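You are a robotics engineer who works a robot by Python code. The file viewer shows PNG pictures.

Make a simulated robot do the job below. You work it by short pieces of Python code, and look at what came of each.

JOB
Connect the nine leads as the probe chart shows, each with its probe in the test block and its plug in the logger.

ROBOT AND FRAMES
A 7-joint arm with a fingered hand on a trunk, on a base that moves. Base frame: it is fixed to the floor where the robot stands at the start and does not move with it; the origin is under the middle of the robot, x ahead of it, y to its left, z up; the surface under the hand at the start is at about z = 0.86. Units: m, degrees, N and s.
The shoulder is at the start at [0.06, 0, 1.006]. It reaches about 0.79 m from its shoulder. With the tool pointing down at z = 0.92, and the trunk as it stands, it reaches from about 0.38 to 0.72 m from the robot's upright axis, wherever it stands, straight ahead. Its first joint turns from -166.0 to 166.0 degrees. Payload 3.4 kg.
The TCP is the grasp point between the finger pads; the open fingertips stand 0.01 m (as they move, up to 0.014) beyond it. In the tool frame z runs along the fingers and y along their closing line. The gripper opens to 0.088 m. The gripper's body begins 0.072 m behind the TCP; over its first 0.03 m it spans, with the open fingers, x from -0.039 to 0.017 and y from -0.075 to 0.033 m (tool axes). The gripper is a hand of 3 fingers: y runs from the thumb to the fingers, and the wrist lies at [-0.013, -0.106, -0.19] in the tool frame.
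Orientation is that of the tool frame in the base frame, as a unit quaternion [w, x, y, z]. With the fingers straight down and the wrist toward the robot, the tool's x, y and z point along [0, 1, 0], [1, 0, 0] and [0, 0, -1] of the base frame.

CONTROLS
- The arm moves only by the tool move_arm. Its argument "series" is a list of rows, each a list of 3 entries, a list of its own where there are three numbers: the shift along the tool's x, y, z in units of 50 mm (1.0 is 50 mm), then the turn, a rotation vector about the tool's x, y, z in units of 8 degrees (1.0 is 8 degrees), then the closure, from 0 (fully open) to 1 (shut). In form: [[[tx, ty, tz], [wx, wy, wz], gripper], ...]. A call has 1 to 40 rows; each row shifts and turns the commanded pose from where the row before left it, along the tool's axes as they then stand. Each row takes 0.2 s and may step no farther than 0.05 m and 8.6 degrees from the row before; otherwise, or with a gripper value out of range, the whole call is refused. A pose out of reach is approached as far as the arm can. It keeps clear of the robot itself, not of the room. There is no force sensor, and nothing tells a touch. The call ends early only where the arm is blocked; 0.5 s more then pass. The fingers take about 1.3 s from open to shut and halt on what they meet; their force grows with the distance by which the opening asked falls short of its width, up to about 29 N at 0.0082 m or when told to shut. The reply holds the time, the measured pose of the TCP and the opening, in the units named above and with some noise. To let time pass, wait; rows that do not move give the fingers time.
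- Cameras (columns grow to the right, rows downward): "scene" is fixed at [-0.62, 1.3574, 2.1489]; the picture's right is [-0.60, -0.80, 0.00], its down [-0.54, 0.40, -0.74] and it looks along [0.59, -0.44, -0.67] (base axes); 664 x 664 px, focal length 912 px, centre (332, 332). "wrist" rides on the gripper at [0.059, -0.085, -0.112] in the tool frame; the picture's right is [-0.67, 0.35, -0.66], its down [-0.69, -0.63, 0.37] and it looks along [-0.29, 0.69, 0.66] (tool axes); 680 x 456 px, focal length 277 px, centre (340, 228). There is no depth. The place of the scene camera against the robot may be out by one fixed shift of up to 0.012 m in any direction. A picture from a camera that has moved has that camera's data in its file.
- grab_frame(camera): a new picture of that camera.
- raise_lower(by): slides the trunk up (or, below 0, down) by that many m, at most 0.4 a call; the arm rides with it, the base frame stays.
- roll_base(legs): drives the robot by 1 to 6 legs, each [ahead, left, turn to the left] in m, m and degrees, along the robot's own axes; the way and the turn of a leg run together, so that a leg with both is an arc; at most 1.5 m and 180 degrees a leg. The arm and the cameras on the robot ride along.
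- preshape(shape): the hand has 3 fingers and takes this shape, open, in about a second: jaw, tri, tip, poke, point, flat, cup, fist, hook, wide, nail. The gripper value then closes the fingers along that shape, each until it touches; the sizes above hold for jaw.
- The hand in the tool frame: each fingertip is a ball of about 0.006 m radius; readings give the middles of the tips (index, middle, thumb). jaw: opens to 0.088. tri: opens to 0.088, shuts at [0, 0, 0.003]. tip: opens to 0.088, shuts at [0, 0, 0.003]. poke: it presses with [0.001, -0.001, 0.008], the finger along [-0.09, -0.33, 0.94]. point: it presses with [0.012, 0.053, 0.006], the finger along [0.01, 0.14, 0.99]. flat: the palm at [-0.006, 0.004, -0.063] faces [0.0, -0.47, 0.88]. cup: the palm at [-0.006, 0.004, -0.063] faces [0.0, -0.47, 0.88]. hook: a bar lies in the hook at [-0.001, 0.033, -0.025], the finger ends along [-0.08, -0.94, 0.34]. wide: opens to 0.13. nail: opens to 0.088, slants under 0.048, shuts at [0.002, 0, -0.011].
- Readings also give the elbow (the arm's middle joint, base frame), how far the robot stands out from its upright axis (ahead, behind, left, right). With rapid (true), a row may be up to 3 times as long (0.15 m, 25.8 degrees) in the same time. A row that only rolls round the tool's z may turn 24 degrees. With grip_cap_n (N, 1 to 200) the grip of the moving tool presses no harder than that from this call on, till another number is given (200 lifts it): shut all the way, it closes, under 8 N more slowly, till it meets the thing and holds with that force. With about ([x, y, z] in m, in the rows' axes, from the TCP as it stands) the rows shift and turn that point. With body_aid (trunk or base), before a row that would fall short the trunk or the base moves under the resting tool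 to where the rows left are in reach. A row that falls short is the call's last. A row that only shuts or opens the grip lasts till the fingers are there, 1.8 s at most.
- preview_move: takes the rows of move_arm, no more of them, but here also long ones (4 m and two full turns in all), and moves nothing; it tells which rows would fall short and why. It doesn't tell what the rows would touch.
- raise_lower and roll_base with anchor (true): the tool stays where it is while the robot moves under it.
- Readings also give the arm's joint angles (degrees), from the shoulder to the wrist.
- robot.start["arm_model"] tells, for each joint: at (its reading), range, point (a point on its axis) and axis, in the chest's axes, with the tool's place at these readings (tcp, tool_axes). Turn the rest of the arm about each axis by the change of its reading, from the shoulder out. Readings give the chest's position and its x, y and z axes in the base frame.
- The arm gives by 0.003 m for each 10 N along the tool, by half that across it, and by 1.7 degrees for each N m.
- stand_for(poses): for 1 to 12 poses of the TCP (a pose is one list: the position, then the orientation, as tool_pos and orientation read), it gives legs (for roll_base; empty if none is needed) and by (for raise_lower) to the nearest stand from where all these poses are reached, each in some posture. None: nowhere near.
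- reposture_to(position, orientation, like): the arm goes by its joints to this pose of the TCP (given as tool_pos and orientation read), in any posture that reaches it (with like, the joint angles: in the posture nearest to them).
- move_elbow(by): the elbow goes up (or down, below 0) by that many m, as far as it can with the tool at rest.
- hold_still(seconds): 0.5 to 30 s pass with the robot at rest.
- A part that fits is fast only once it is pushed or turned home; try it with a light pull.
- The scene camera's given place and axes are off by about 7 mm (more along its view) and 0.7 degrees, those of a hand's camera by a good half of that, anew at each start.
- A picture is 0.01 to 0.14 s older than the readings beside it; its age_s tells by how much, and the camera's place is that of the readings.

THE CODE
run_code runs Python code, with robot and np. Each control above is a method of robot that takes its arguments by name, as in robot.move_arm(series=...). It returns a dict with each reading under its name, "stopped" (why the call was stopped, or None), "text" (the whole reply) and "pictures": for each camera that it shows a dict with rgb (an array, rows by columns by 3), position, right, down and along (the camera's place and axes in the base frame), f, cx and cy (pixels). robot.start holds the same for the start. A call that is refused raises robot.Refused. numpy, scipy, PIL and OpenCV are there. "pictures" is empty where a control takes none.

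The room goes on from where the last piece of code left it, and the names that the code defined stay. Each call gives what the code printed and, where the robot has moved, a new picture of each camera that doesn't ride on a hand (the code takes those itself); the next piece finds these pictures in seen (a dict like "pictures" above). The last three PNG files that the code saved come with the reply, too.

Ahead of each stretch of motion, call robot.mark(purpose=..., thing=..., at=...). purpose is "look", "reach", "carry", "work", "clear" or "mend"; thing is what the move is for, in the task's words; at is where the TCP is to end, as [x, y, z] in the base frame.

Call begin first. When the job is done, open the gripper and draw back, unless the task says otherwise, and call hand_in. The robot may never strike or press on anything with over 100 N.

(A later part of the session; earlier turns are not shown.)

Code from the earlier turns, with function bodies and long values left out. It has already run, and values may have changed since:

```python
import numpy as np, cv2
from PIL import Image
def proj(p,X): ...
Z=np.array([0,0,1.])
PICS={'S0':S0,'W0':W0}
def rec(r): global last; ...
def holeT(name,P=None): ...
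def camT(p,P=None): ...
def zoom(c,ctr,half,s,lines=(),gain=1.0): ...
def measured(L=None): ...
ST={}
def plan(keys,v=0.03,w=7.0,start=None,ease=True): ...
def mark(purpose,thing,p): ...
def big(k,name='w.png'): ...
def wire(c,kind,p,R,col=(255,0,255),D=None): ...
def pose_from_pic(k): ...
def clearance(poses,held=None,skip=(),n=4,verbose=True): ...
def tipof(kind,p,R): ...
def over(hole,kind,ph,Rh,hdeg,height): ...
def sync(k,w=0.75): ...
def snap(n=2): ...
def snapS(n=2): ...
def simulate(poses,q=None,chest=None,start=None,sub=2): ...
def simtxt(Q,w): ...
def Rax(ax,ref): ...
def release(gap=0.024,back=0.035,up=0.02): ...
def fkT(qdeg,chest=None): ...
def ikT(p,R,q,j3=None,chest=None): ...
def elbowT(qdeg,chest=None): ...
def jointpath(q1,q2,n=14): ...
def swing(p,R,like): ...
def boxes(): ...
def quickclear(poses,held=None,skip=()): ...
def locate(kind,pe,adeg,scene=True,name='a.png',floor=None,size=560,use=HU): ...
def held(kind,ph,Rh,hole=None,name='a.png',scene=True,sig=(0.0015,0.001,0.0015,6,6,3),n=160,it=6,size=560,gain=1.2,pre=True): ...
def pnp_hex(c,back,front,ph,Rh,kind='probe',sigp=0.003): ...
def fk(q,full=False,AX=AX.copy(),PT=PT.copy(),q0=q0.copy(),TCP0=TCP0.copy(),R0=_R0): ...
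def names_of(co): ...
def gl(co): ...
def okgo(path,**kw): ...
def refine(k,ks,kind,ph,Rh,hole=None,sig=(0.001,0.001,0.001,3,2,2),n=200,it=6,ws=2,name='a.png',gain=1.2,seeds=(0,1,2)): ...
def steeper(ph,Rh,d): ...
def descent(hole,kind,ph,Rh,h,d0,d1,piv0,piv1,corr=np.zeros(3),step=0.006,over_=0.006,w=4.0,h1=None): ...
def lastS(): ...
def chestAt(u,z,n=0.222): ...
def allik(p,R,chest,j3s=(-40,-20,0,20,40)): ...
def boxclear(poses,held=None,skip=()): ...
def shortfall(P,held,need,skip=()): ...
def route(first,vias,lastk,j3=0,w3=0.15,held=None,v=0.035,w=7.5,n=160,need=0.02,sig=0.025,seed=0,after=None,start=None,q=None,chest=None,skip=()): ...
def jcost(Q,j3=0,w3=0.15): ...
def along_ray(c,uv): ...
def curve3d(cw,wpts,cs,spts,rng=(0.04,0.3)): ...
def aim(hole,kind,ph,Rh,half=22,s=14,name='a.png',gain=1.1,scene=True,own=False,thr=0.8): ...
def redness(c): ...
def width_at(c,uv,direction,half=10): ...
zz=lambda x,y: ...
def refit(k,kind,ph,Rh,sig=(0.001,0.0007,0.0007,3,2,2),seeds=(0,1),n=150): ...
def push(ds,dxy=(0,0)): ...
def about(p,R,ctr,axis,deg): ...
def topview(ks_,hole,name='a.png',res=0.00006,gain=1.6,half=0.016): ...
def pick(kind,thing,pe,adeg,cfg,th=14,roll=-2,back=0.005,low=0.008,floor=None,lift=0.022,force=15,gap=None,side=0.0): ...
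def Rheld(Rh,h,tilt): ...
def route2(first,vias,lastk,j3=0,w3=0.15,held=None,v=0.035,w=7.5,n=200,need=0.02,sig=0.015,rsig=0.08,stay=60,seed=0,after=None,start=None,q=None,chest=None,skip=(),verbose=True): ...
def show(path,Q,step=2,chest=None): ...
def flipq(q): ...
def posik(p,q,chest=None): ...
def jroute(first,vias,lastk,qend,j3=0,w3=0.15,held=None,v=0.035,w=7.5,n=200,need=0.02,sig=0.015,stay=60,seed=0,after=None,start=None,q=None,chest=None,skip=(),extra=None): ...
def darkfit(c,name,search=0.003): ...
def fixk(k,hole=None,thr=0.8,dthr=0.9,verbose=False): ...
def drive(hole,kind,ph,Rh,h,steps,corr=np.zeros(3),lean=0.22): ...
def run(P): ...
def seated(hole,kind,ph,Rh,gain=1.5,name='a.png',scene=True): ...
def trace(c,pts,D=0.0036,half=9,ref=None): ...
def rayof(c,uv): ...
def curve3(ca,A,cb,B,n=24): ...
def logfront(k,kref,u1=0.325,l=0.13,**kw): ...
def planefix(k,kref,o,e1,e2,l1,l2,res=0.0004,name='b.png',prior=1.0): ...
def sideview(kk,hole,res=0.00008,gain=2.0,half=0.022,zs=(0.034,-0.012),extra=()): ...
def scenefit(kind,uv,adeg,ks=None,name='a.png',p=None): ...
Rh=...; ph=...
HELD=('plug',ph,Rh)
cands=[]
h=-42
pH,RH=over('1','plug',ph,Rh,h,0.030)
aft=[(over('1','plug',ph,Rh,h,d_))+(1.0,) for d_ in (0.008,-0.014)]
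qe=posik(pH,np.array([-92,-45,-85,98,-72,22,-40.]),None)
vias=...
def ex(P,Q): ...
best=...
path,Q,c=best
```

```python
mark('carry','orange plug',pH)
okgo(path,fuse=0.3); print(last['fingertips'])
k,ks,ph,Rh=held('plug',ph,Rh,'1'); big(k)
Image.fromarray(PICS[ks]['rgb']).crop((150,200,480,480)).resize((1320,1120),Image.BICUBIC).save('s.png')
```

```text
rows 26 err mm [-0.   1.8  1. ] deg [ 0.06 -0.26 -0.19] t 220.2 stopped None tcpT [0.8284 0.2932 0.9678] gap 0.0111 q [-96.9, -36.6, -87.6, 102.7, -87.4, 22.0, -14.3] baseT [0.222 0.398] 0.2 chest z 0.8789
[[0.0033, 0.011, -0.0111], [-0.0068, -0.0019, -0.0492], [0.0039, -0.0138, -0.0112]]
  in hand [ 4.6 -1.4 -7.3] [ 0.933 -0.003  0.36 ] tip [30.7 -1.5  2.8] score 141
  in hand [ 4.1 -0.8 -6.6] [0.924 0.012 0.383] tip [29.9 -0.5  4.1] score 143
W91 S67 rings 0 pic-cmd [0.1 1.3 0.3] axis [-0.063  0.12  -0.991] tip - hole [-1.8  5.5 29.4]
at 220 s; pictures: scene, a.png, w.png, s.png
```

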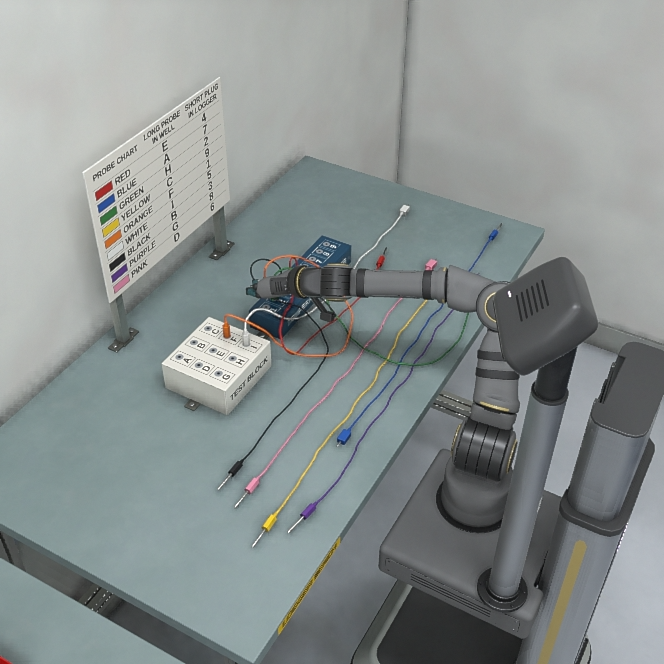

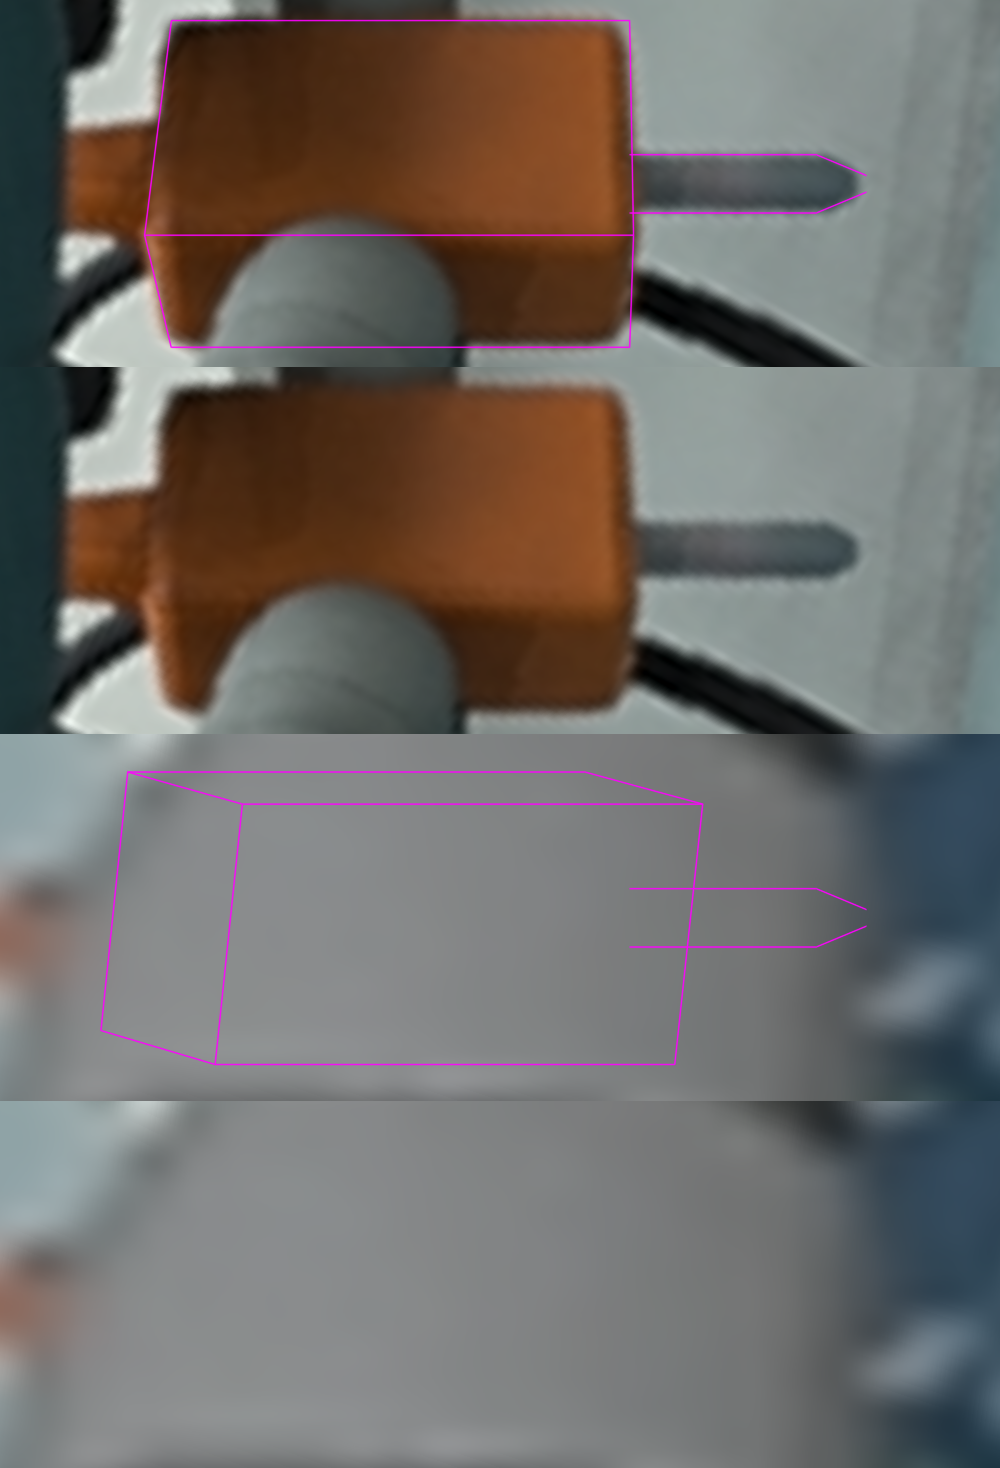

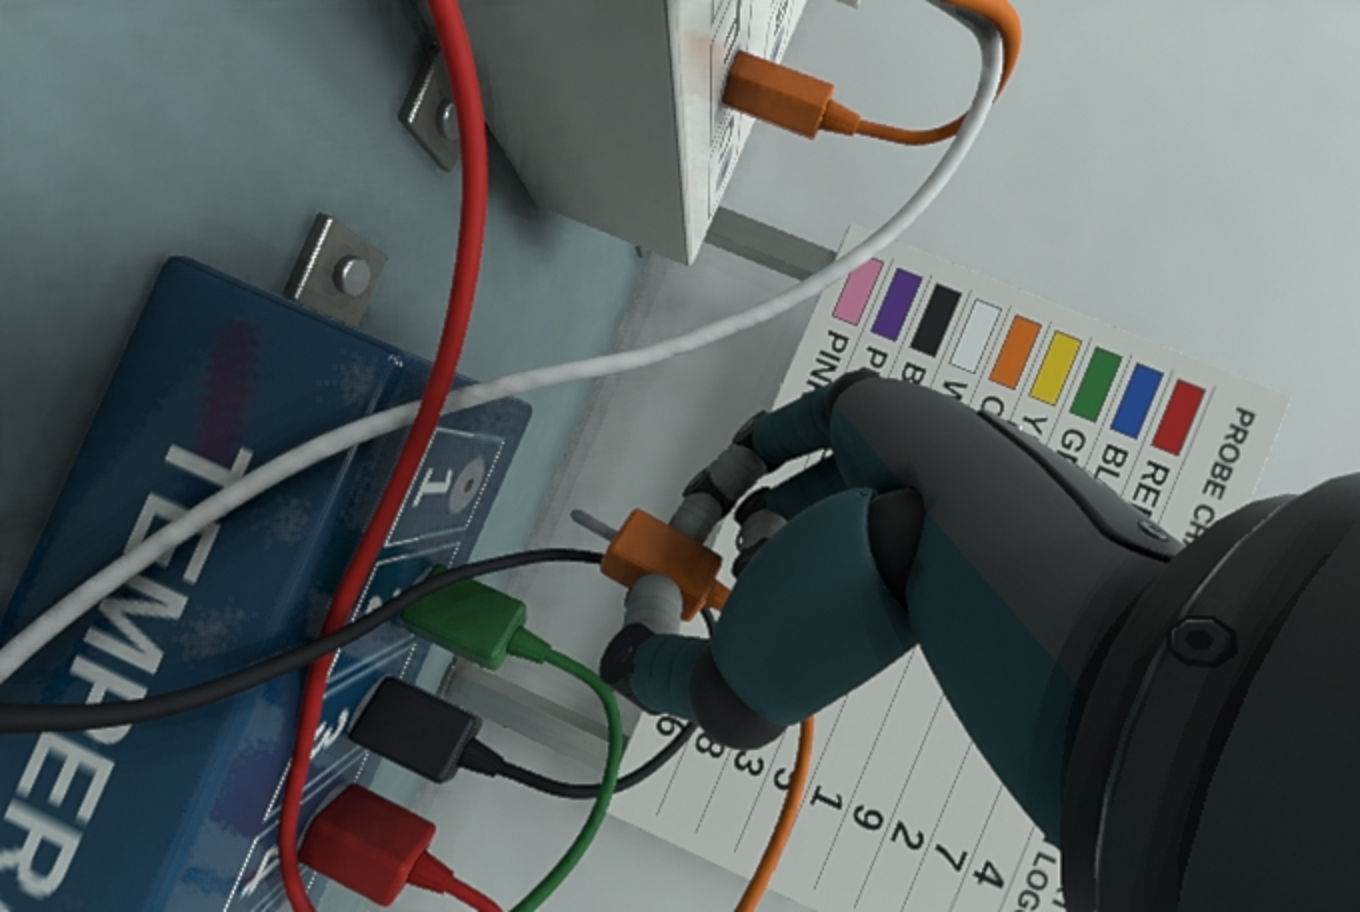

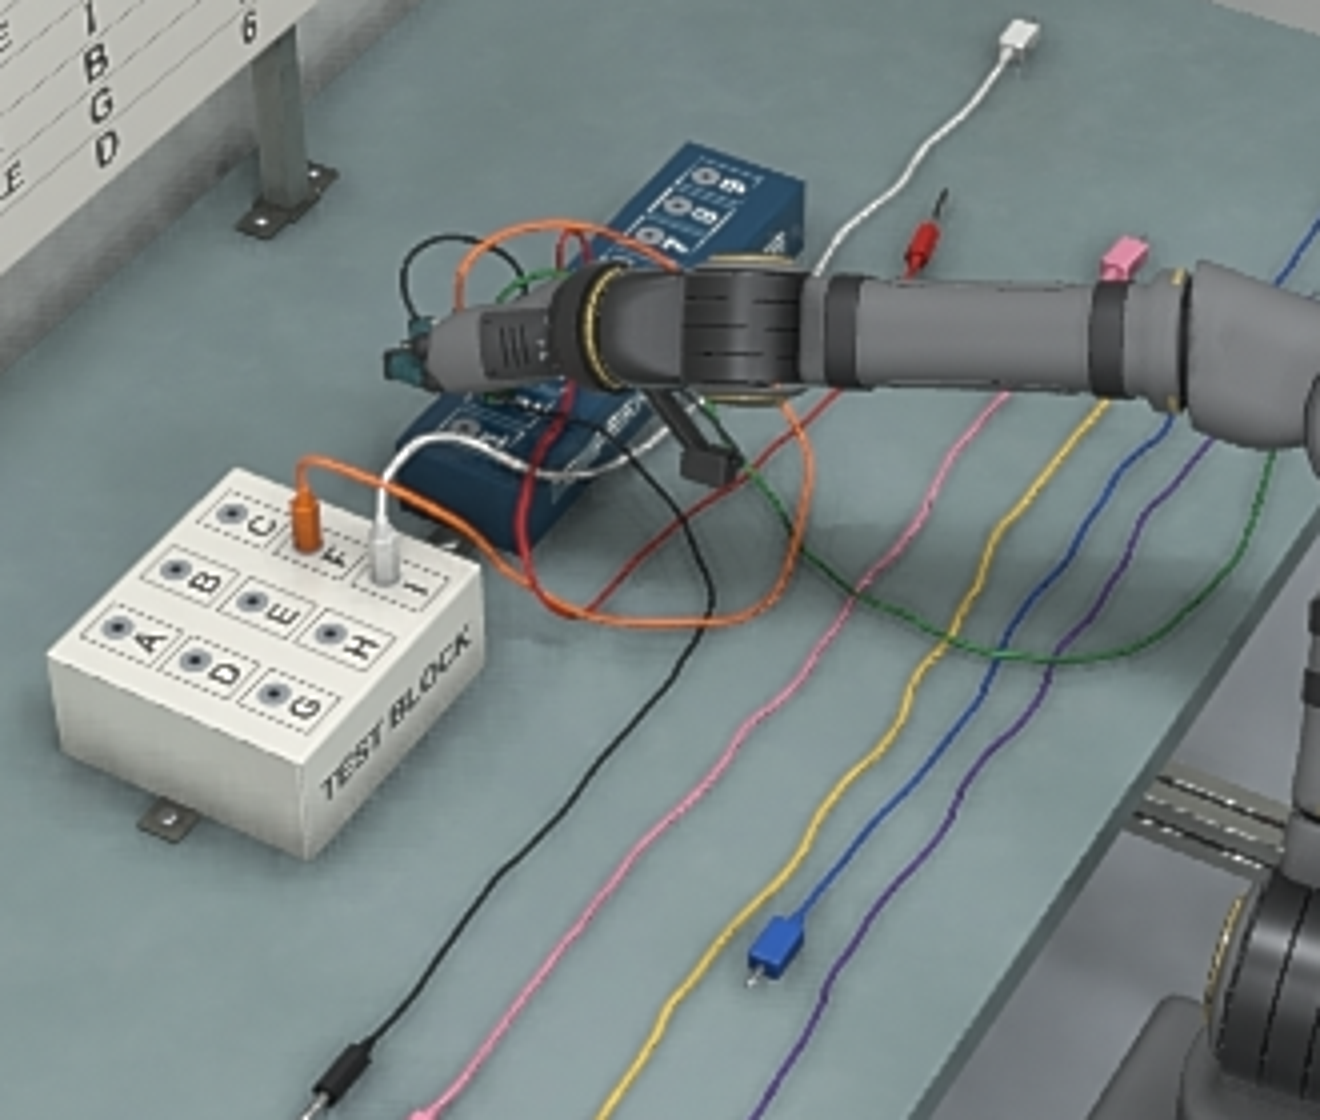

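```python
print(fixk(k,verbose=True)); k2=k
def pinchprior(ph,Rh,dy=0.0004):
    """the held end squared to the line between the two fingertips"""
    ft=np.array(last['fingertips']); y=ft[0]-ft[2]; y/=np.linalg.norm(y); mid=(ft[0]+ft[2])/2
    ax=Rh[:,0]-y*(y@Rh[:,0]); ax/=np.linalg.norm(ax); y2=y*np.sign(Rh[:,1]@y)
    return ph-y*((ph-mid)@y-dy),np.stack([ax,y2,np.cross(ax,y2)],1)
pp,Rp=pinchprior(ph,Rh); print((pp*1e3).round(1),Rp[:,0].round(3),(tipof('plug',pp,Rp)*1e3).round(1))
a_,b_=refit(k,'plug',pp,Rp,sig=(0.001,0.0004,0.001,2,3,1.2),seeds=(0,1,2))
pt,Rt=pose_from_pic(k); H=holeT('1'); print('tip - hole',((pt+Rt@tipof('plug',a_,b_)-H)*1e3).round(1))
old=holeT('2')+np.array([[17,21,42],[11,21,38],[0,19,33],[-12,16,28],[-24,13,24],[-36,10,20],[-45,2,11],[-53,-7,0]])*1e-3
c=camT(PICS[k]); L=[(proj(c,old),(255,255,0))]+wire(c,'plug',pt+Rt@a_,Rt@b_)+wire(c,'plug',H+Z*0.01375,Rax(-Z,Rt@b_),col=(0,255,255))
cs=camT(PICS[snapS(8)])
Image.fromarray(np.hstack([zoom(c,proj(c,H+Z*0.025),80,5,L,1.5),np.vstack([zoom(cs,proj(cs,pt+Rt@a_),20,10,w_,1.2) for w_ in (wire(cs,'plug',pt+Rt@a_,Rt@b_)+[(proj(cs,np.array([pt+Rt@(a_-b_[:,0]*0.014),pt+Rt@(a_-b_[:,0]*0.035)])),(0,255,255))],())])])).save('a.png')
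```

```text
{'C': [0.05, 0.01], '1': [-0.03, -0.01]} dT [ 0.6 -1.5 -0.8]
['C', '1']
[ 4.1 -1.  -6.6] [0.924 0.021 0.383] [29.9 -0.4  4.1]
  in hand [ 4.  -0.8 -6.7] [0.917 0.02  0.398] tip [29.7 -0.2  4.4] 148
  in hand [ 4.1 -0.8 -6.8] [0.919 0.018 0.393] tip [29.8 -0.3  4.1] 147
  in hand [ 4.1 -0.8 -6.8] [0.918 0.019 0.396] tip [29.8 -0.3  4.3] 148
tip - hole [-0.8  4.9 28.6]
at 220 s; pictures: a.png
```

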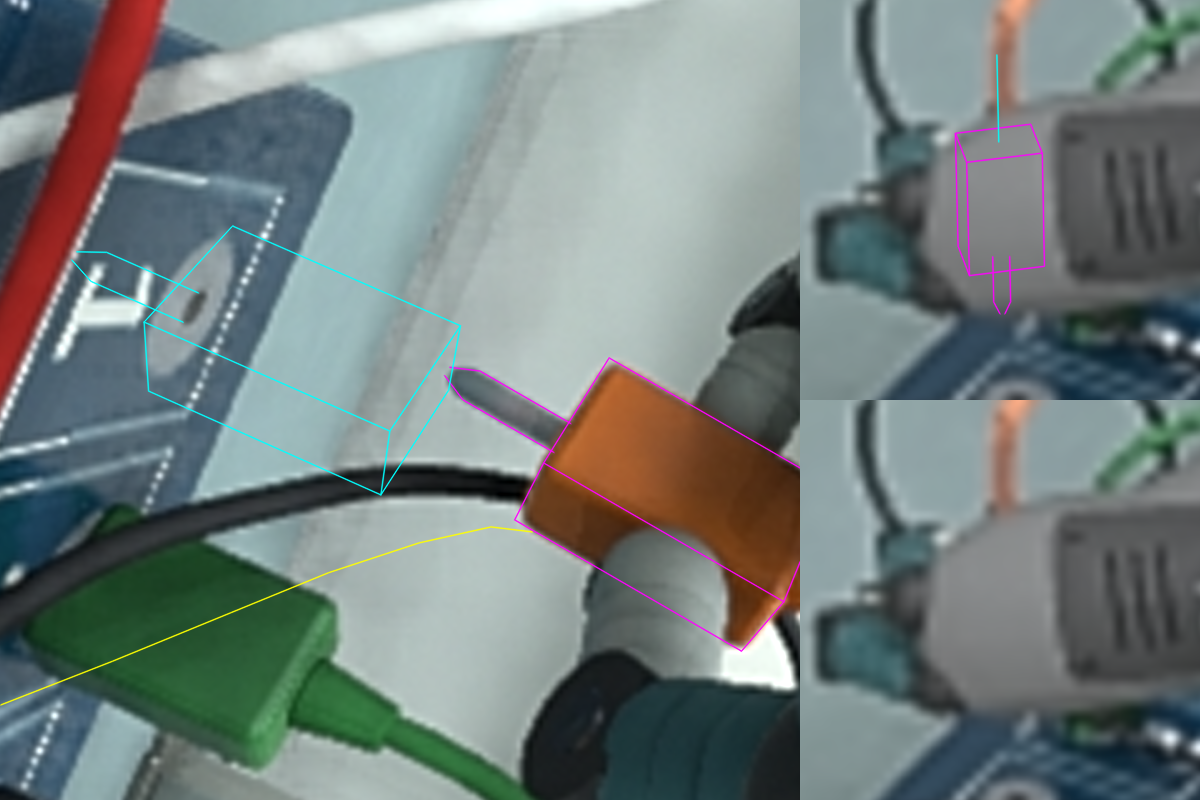

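```python
ph,Rh=a_,b_; HELD=('plug',ph,Rh)
cw=camT(PICS[k]); cs=camT(PICS['S66'])
A=np.array([(0,718),(100,716),(200,692),(300,653),(400,603),(480,568),(540,556),(600,556)])/2
B=np.array([(405,280),(415,320),(445,352),(480,380),(520,398),(560,410),(600,425),(640,455)])/4+[150,200]
C3=curve3(cw,A,cs,B,24); print(((C3-H)*1e3).round())
Image.fromarray(zoom(cs,proj(cs,H+Z*0.01),30,16,[(B,(255,255,0))],1.3)).save('a.png')
```

```text
[[   3.   -4.   38.]
 [  -3.   -4.   35.]
 [  87. -148. -111.]
 [  47.  -89.  -52.]
 [ -10.   -4.   33.]
 [  78. -147. -111.]
 [  28.  -72.  -36.]
 [ -18.   -3.   33.]
 [  61. -134.  -99.]
 [  15.  -64.  -28.]
 [ -27.   -1.   34.]
 [  40. -115.  -79.]
 [   5.  -63.  -27.]
 [ -37.    2.   37.]
 [ -47.    5.   41.]
 [ -56.    8.   45.]
 [ -66.   10.   48.]
 [ -92.  -16.   17.]
 [-104.    3.   35.]
 [-113.   19.   51.]
 [ -95.  -20.    8.]]
at 220 s; pictures: a.png
```

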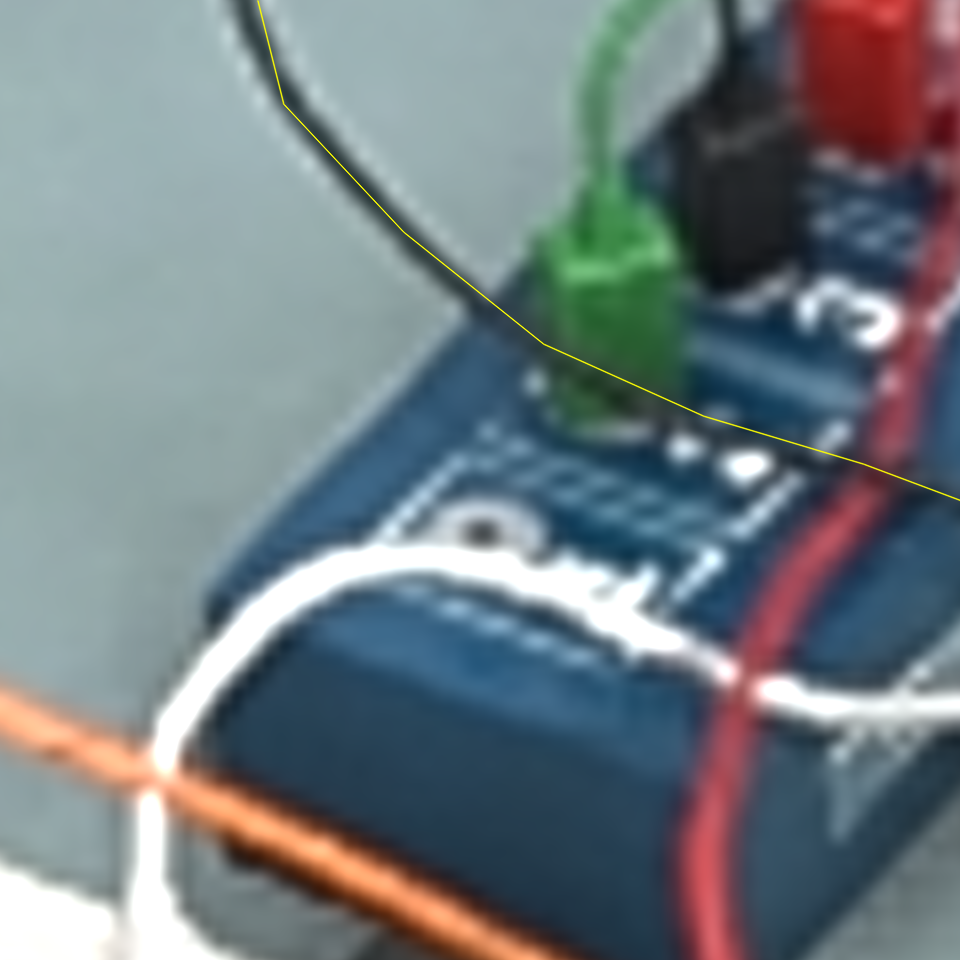

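```python
k3=snap(8); PICS[k3]['dT']=PICS[k]['dT'].copy(); cw=camT(PICS[k3])
def cablepts(c,pts,half=8,D=0.0036):
    U=np.array(pts,float)/2; out=[]
    for i,uv in enumerate(U):
        d0=U[min(i+1,len(U)-1)]-U[max(i-1,0)]; d=d0/np.linalg.norm(d0); w_,d_=width_at(c,uv,d0,half=half)
        # the width across the cable, allowing for the slant of the picture's normal to it
        t1=along_ray(c,uv+d)-along_ray(c,uv-d); t2=along_ray(c,uv+[-d[1],d[0]])-along_ray(c,uv-[-d[1],d[0]]); s_=np.linalg.norm(np.cross(t1,t2))/np.linalg.norm(t1)/np.linalg.norm(t2)
        out.append(c['position']+d_*D/(w_*s_))
    return np.array(out)
print(((cablepts(cw,[(462,575),(480,568),(500,562),(520,558),(540,556),(560,555),(580,555),(592,556)],half=7)-H)*1e3).round())
print(((cablepts(cw,[(180,698),(200,692),(240,678),(280,662),(350,630),(375,617)],half=11)-H)*1e3).round())
for uv in [(420,592),(450,580),(480,568),(520,558),(560,555),(595,556)]:
    d=along_ray(cw,np.array(uv)/2); print(uv,[((cw['position']+d*(H[0]+dn-cw['position'][0])/d[0]-H)*1e3).round().tolist() for dn in (-20,) and (-0.02,0,0.02,0.04)])
```

```text
[[135. -66. -39.]
 [ -8. -16.  15.]
 [  1. -16.  16.]
 [  4. -13.  20.]
 [ 12. -12.  23.]
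 [ 15. -10.  28.]
 [ 33. -12.  31.]
 [ 37. -12.  34.]]
[[ 133. -184. -149.]
 [ 179. -210. -174.]
 [ 104. -142. -104.]
 [ 229. -204. -165.]
 [ -30.  -33.    2.]
 [ -14.  -36.   -2.]]
(420, 592) [[-20.0, -23.0, 8.0], [0.0, -31.0, -0.0], [20.0, -39.0, -8.0], [40.0, -47.0, -16.0]]
(450, 580) [[-20.0, -18.0, 13.0], [0.0, -25.0, 6.0], [20.0, -32.0, -1.0], [40.0, -39.0, -8.0]]
(480, 568) [[-20.0, -13.0, 18.0], [0.0, -19.0, 12.0], [20.0, -25.0, 6.0], [40.0, -31.0, -0.0]]
(520, 558) [[-20.0, -7.0, 26.0], [0.0, -12.0, 21.0], [20.0, -17.0, 16.0], [40.0, -23.0, 11.0]]
(560, 555) [[-20.0, -2.0, 34.0], [0.0, -7.0, 31.0], [20.0, -12.0, 27.0], [40.0, -16.0, 23.0]]
(595, 556) [[-20.0, 1.0, 42.0], [0.0, -3.0, 39.0], [20.0, -8.0, 37.0], [40.0, -12.0, 34.0]]
at 220 s; pictures: none, as the robot has not moved
```

```python
sync(k,0.9)
p1,R1=over('1','plug',ph,Rh,h,0.017); p2,R2=over('1','plug',ph,Rh,h,0.0025)
path=plan([(p1+[0,0.001,0],R1,None),(p2,R2,None)],v=0.009,w=4)
clearance(path,HELD,n=5); mark('carry','orange plug',p2)
okgo(path,fuse=0.0); print(last['fingertips'])
k=aim('1','plug',ph,Rh,own=True,scene=False); print(PICS[k].get('dT')); 
logfront(k,k2); pt,Rt=pose_from_pic(k); print('pic-cmd',((pt-ST['p'])*1e3).round(1),'tip - hole',((pt+Rt@tipof('plug',ph,Rh)-H)*1e3).round(1))
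Image.fromarray(sideview(k,'1')).save('b.png')
```

```text
clear: white arc -20mm palm@3, logger 2mm pin@4, black loop 9mm body@4, in 2 10mm ttip@4, orange arc 14mm palm@2
rows 5 err mm [-0.5 -0.6 -0.5] deg [0.09 0.26 0.19] t 221.7 stopped None tcpT [0.8291 0.2911 0.9405] gap 0.0111 q [-96.7, -36.0, -91.0, 108.9, -113.6, 19.0, 5.7] baseT [0.222 0.398] 0.2 chest z 0.8789
[[0.0033, 0.011, -0.0111], [-0.0068, -0.0019, -0.0492], [0.0039, -0.0138, -0.0112]]
W93 rings [] pic-cmd [-1.  -0.2 -0.4] meas-cmd [-0.5 -0.6 -0.5] tip - hole [-1.1 -0.2  2.1]
None
dT [0.53 0.21 1.28] cost 0.429 -> 0.328
pic-cmd [-0.5 -0.   0.8] tip - hole [-0.6 -0.   3.4]
at 222 s; pictures: scene, a.png, strip.png, b.png
```

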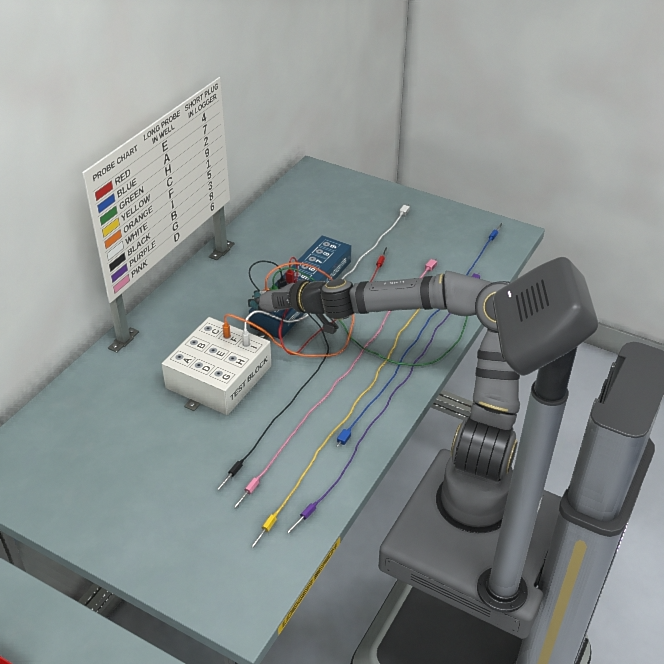

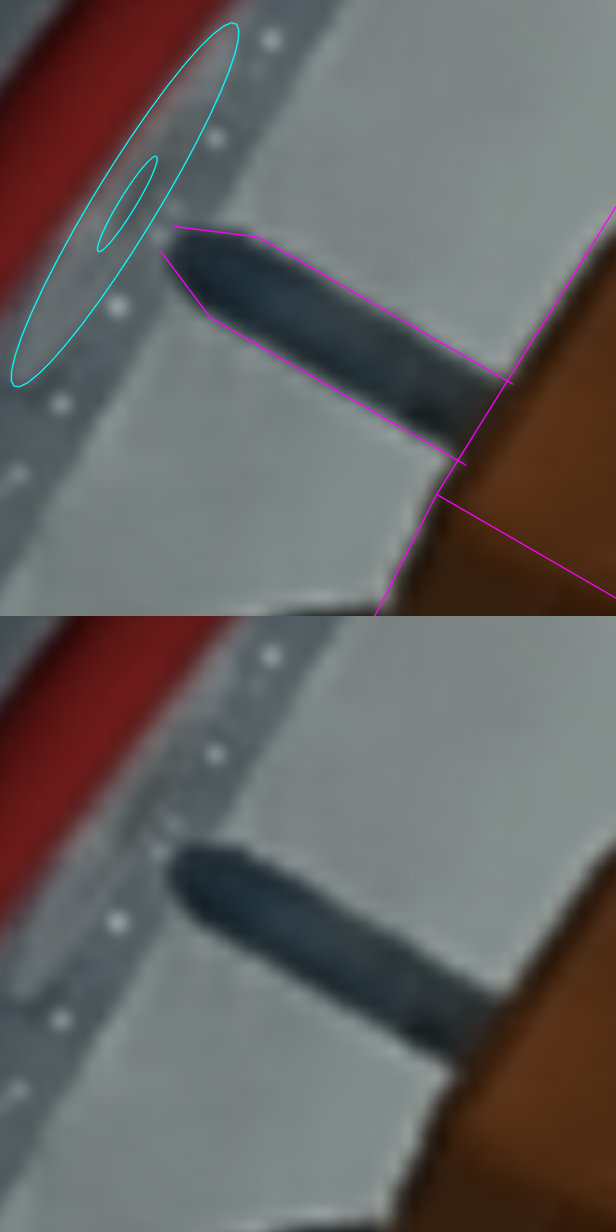

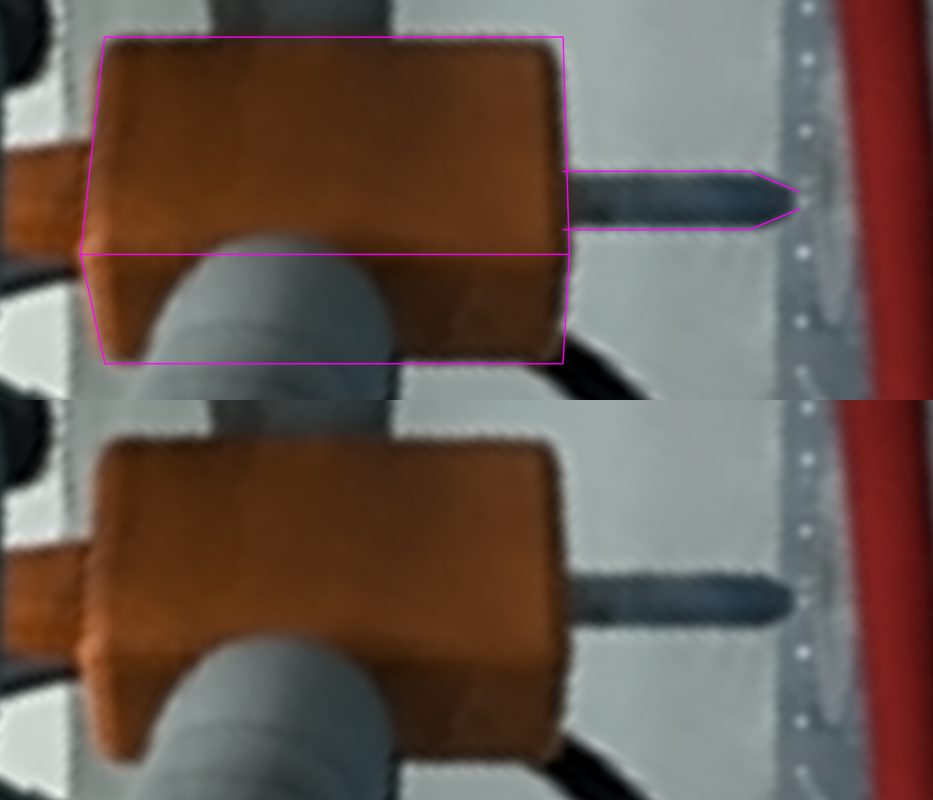

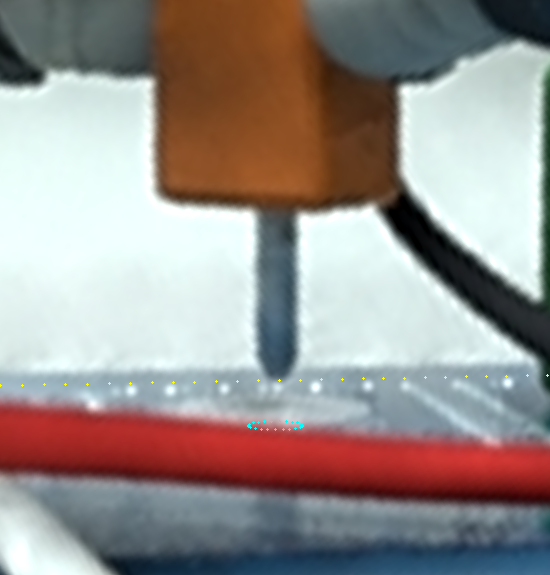

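```python
ST['p']=ST['p']+[-0.0006,-0.0003,-0.0003]
P=[over('1','plug',ph,Rh,h,d_)+(1.0,) for d_ in (0.0012,-0.001,-0.004,-0.0065)]
mark('work','orange plug',P[-1][0]); run(P)
def lookin(hole,kind,ph,Rh,kref,d=0.0015,piv=0,prev=None):
    k=snap(4); logfront(k,kref); PICS[k]['dT']-=Z*0.00125
    a_,b_=refit(k,kind,ph-Rh[:,0]*d,steeper(ph,Rh,piv)[1] if piv else Rh,sig=(0.001,0.0007,0.001,3,3,3),seeds=(0,1,2))
    pt,Rt=pose_from_pic(k); print(k,'pic-cmd',((pt-ST['p'])*1e3).round(1),'tip - hole',((pt+Rt@tipof(kind,a_,b_)-holeT(hole))*1e3).round(1),'axis',(Rt@b_[:,0]).round(3))
    Image.fromarray(np.hstack([sideview(kk,hole) for kk in ([prev] if prev else [])+[k]])).save('a.png'); big(k,'b.png'); return k
k=lookin('1','plug',ph,Rh,k2)
```

```text
lag [-0.3  0.9  0.9] [0.12 0.14 0.13] t 222.9 stopped None tcpT [0.8292 0.292  0.9338] gap 0.0107 q [-97.5, -38.1, -91.1, 109.6, -117.3, 20.6, 7.7] baseT [0.222 0.398] 0.2 chest z 0.879
[[0.0033, 0.011, -0.0111], [-0.0068, -0.0019, -0.0492], [0.0033, -0.0139, -0.0109]]
dT [ 0.77 -0.45  3.06] cost 0.513 -> 0.394
  in hand [ 3.8 -1.6 -7.4] [ 0.925 -0.038  0.377] tip [29.7 -2.6  3.1] 138
  in hand [ 3.7 -1.2 -7.2] [ 0.922 -0.042  0.386] tip [29.5 -2.4  3.6] 139
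  in hand [ 3.5 -0.8 -6.7] [ 0.921 -0.037  0.387] tip [29.2 -1.9  4.1] 136
W94 pic-cmd [0.2 1.5 1.7] tip - hole [-1.6  0.4 -4.2] axis [-0.051 -0.032 -0.998]
at 223 s; pictures: scene, a.png, b.png
```

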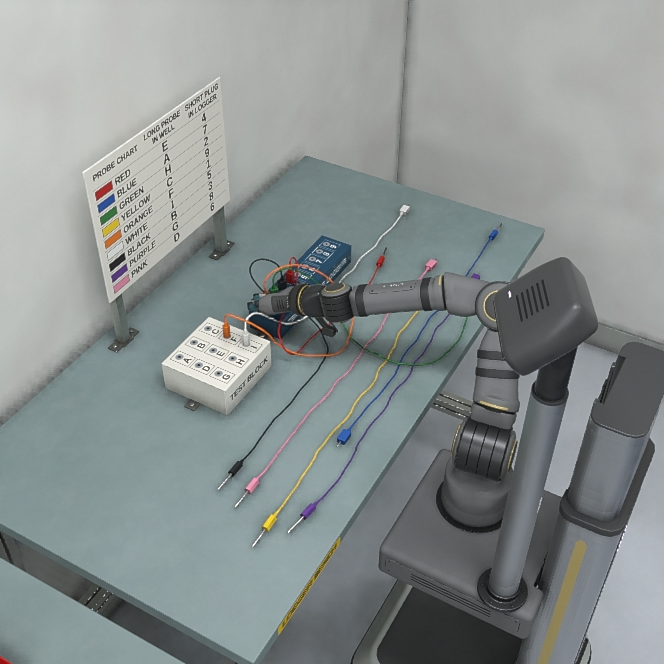

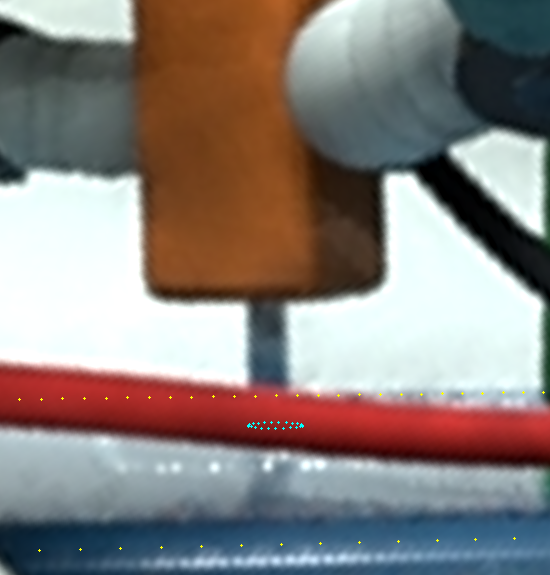

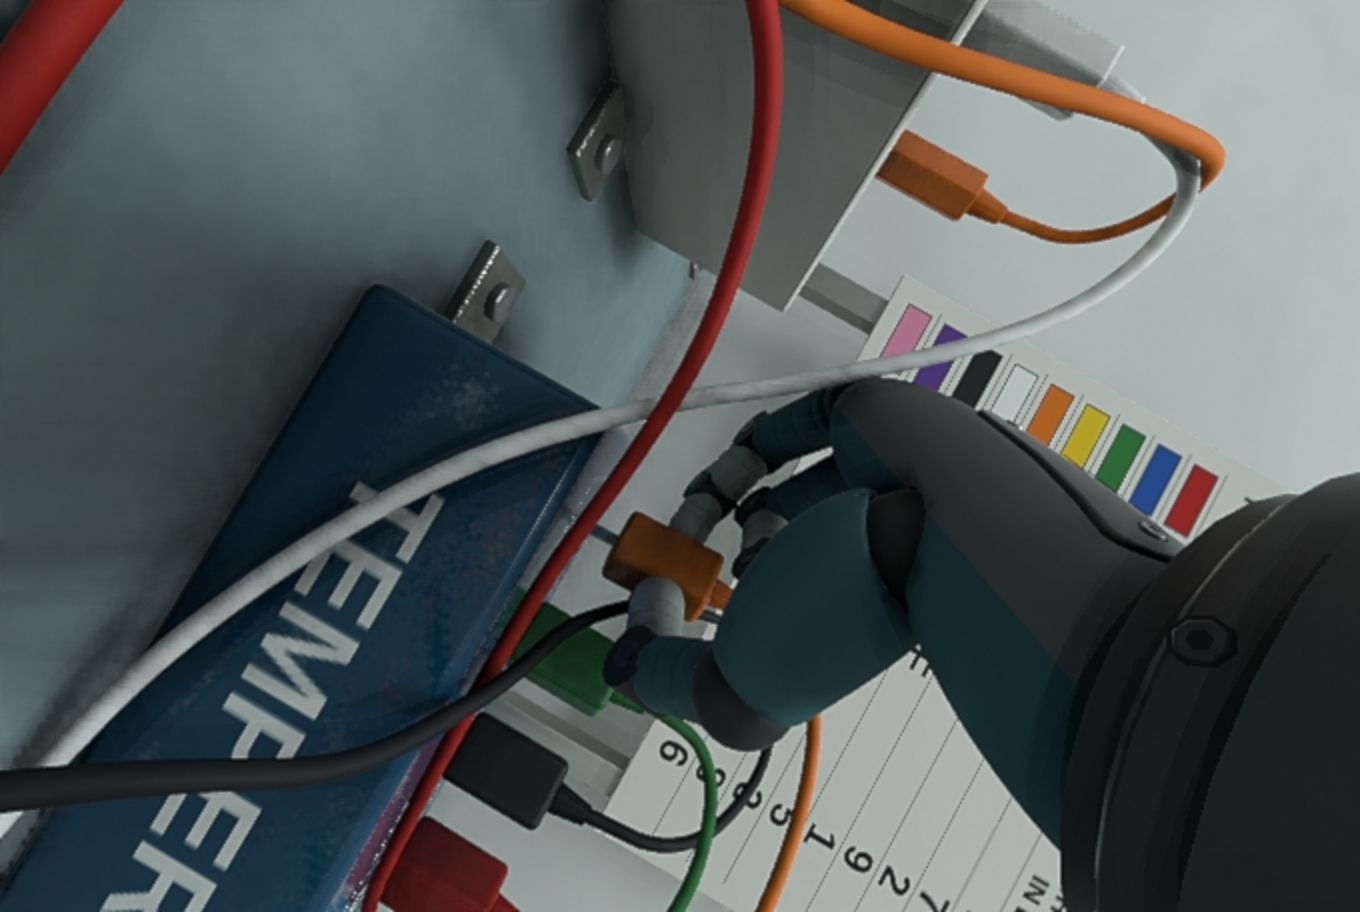

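```python
corr=np.array([-0.0005,-0.0018,0]); kA=k
P=drive('1','plug',ph,Rh,h,[(0.0065,0.002,0.5),(0.008,0.0045,1.5),(0.0105,0.006,2.5),(0.013,0.0065,3.5),(0.0142,0.0075,4),(0.0142,0.0095,4)],corr)
mark('work','orange plug',P[-1][0]); run(P)
k=lookin('1','plug',ph,Rh,k2,d=0.003,piv=4,prev=kA)
```

```text
lag [-0.5  3.1  6. ] [ 0.19 -0.27  0.48] t 224.4 stopped None tcpT [0.8293 0.2923 0.9202] gap 0.0117 q [-99.2, -36.7, -94.7, 108.2, -109.6, 17.3, 3.6] baseT [0.222 0.398] 0.2 chest z 0.8779
[[0.0033, 0.011, -0.0111], [-0.0068, -0.0019, -0.0492], [-0.0002, -0.0132, -0.012]]
dT [-0.16  0.25  1.42] cost 0.489 -> 0.432
  in hand [-0.8 -0.5 -8.8] [0.855 0.051 0.517] tip [23.1  0.9  5.6] 70
  in hand [-0.5 -0.8 -9.1] [0.869 0.04  0.493] tip [23.8  0.3  4.7] 66
  in hand [ 2.1 -1.1 -8.2] [ 0.92  -0.023  0.392] tip [27.8 -1.7  2.8] 66
W95 pic-cmd [-0.4  3.2  5.9] tip - hole [  2.5  -0.2 -12.8] axis [ 0.061 -0.011 -0.998]
at 224 s; pictures: scene, a.png, b.png
```

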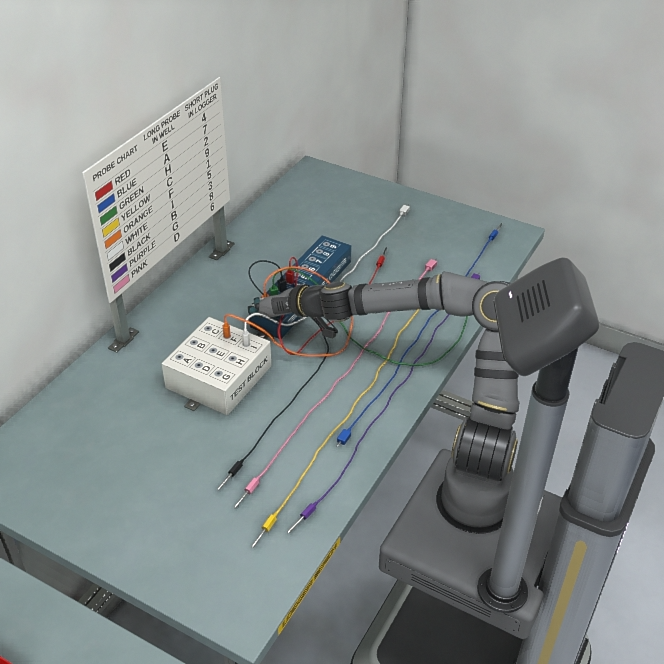

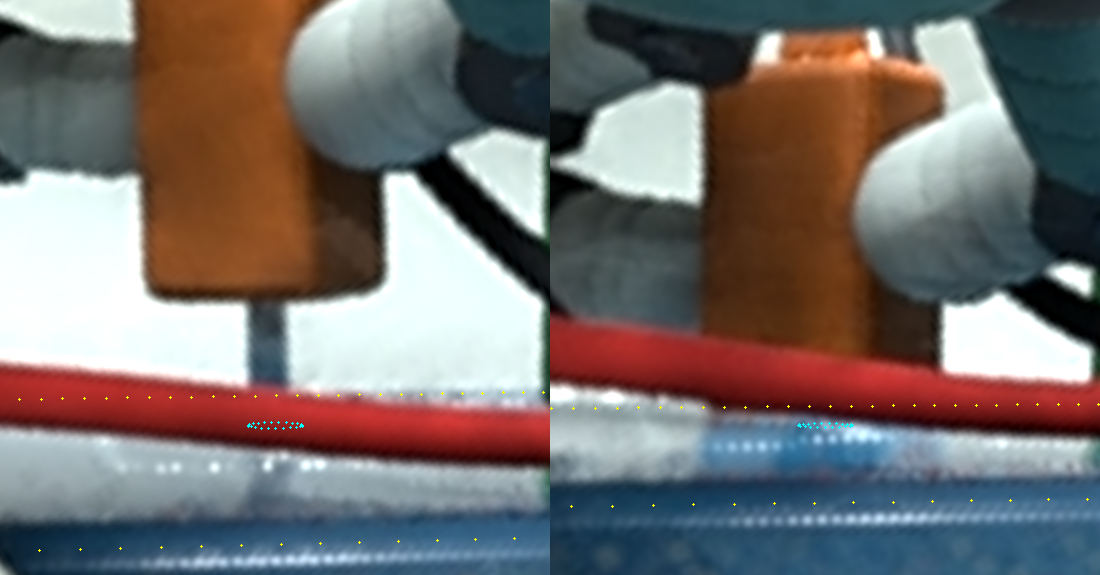

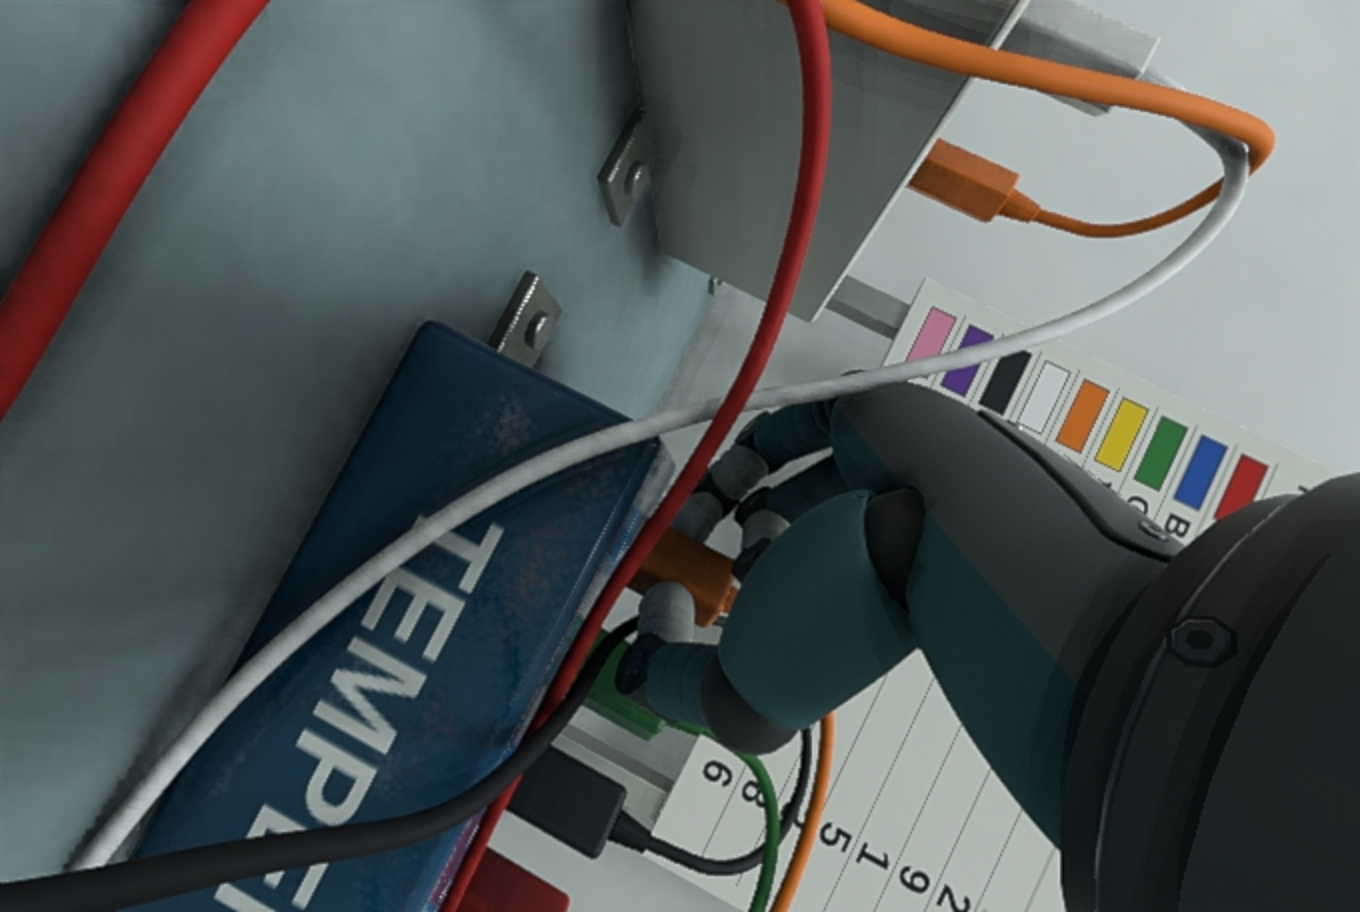

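```python
kB=k; pm,Rm=measured(); pm=pm+[0.0002,-0.0005,0.0007]
mark('work','orange plug',pm+Z*0.0045); run([(0.5*(pm+ST['p']),ST['R'],1.0),(pm,ST['R'],1.0),(pm+Z*0.0022,ST['R'],1.0),(pm+Z*0.0045,ST['R'],1.0)])
k=lookin('1','plug',ph,Rh,k2,d=0.003,piv=4,prev=kB)
```

```text
lag [ 1.4  0.4 -2.6] [0.07 0.26 0.39] t 225.7 stopped None tcpT [0.8304 0.2911 0.923 ] gap 0.0108 q [-99.4, -34.1, -95.8, 107.6, -105.9, 15.8, 2.1] baseT [0.222 0.398] 0.2 chest z 0.8799
[[0.0041, 0.0101, -0.0103], [-0.0068, -0.0019, -0.0492], [0.0035, -0.0142, -0.0108]]
dT [-0.86 -0.91  2.  ] cost 0.515 -> 0.417
  in hand [ 2.1 -0.4 -6.6] [ 0.919 -0.03   0.393] tip [27.8 -1.2  4.4] 101
  in hand [ 1.8 -1.3 -8.2] [0.867 0.06  0.495] tip [26.1  0.4  5.6] 77
  in hand [ 1.8 -1.3 -8.4] [0.873 0.05  0.486] tip [26.2  0.1  5.2] 79
W96 pic-cmd [ 1.3  0.6 -2. ] tip - hole [  0.5  -0.1 -13. ] axis [-0.091  0.011 -0.996]
at 226 s; pictures: scene, a.png, b.png
```

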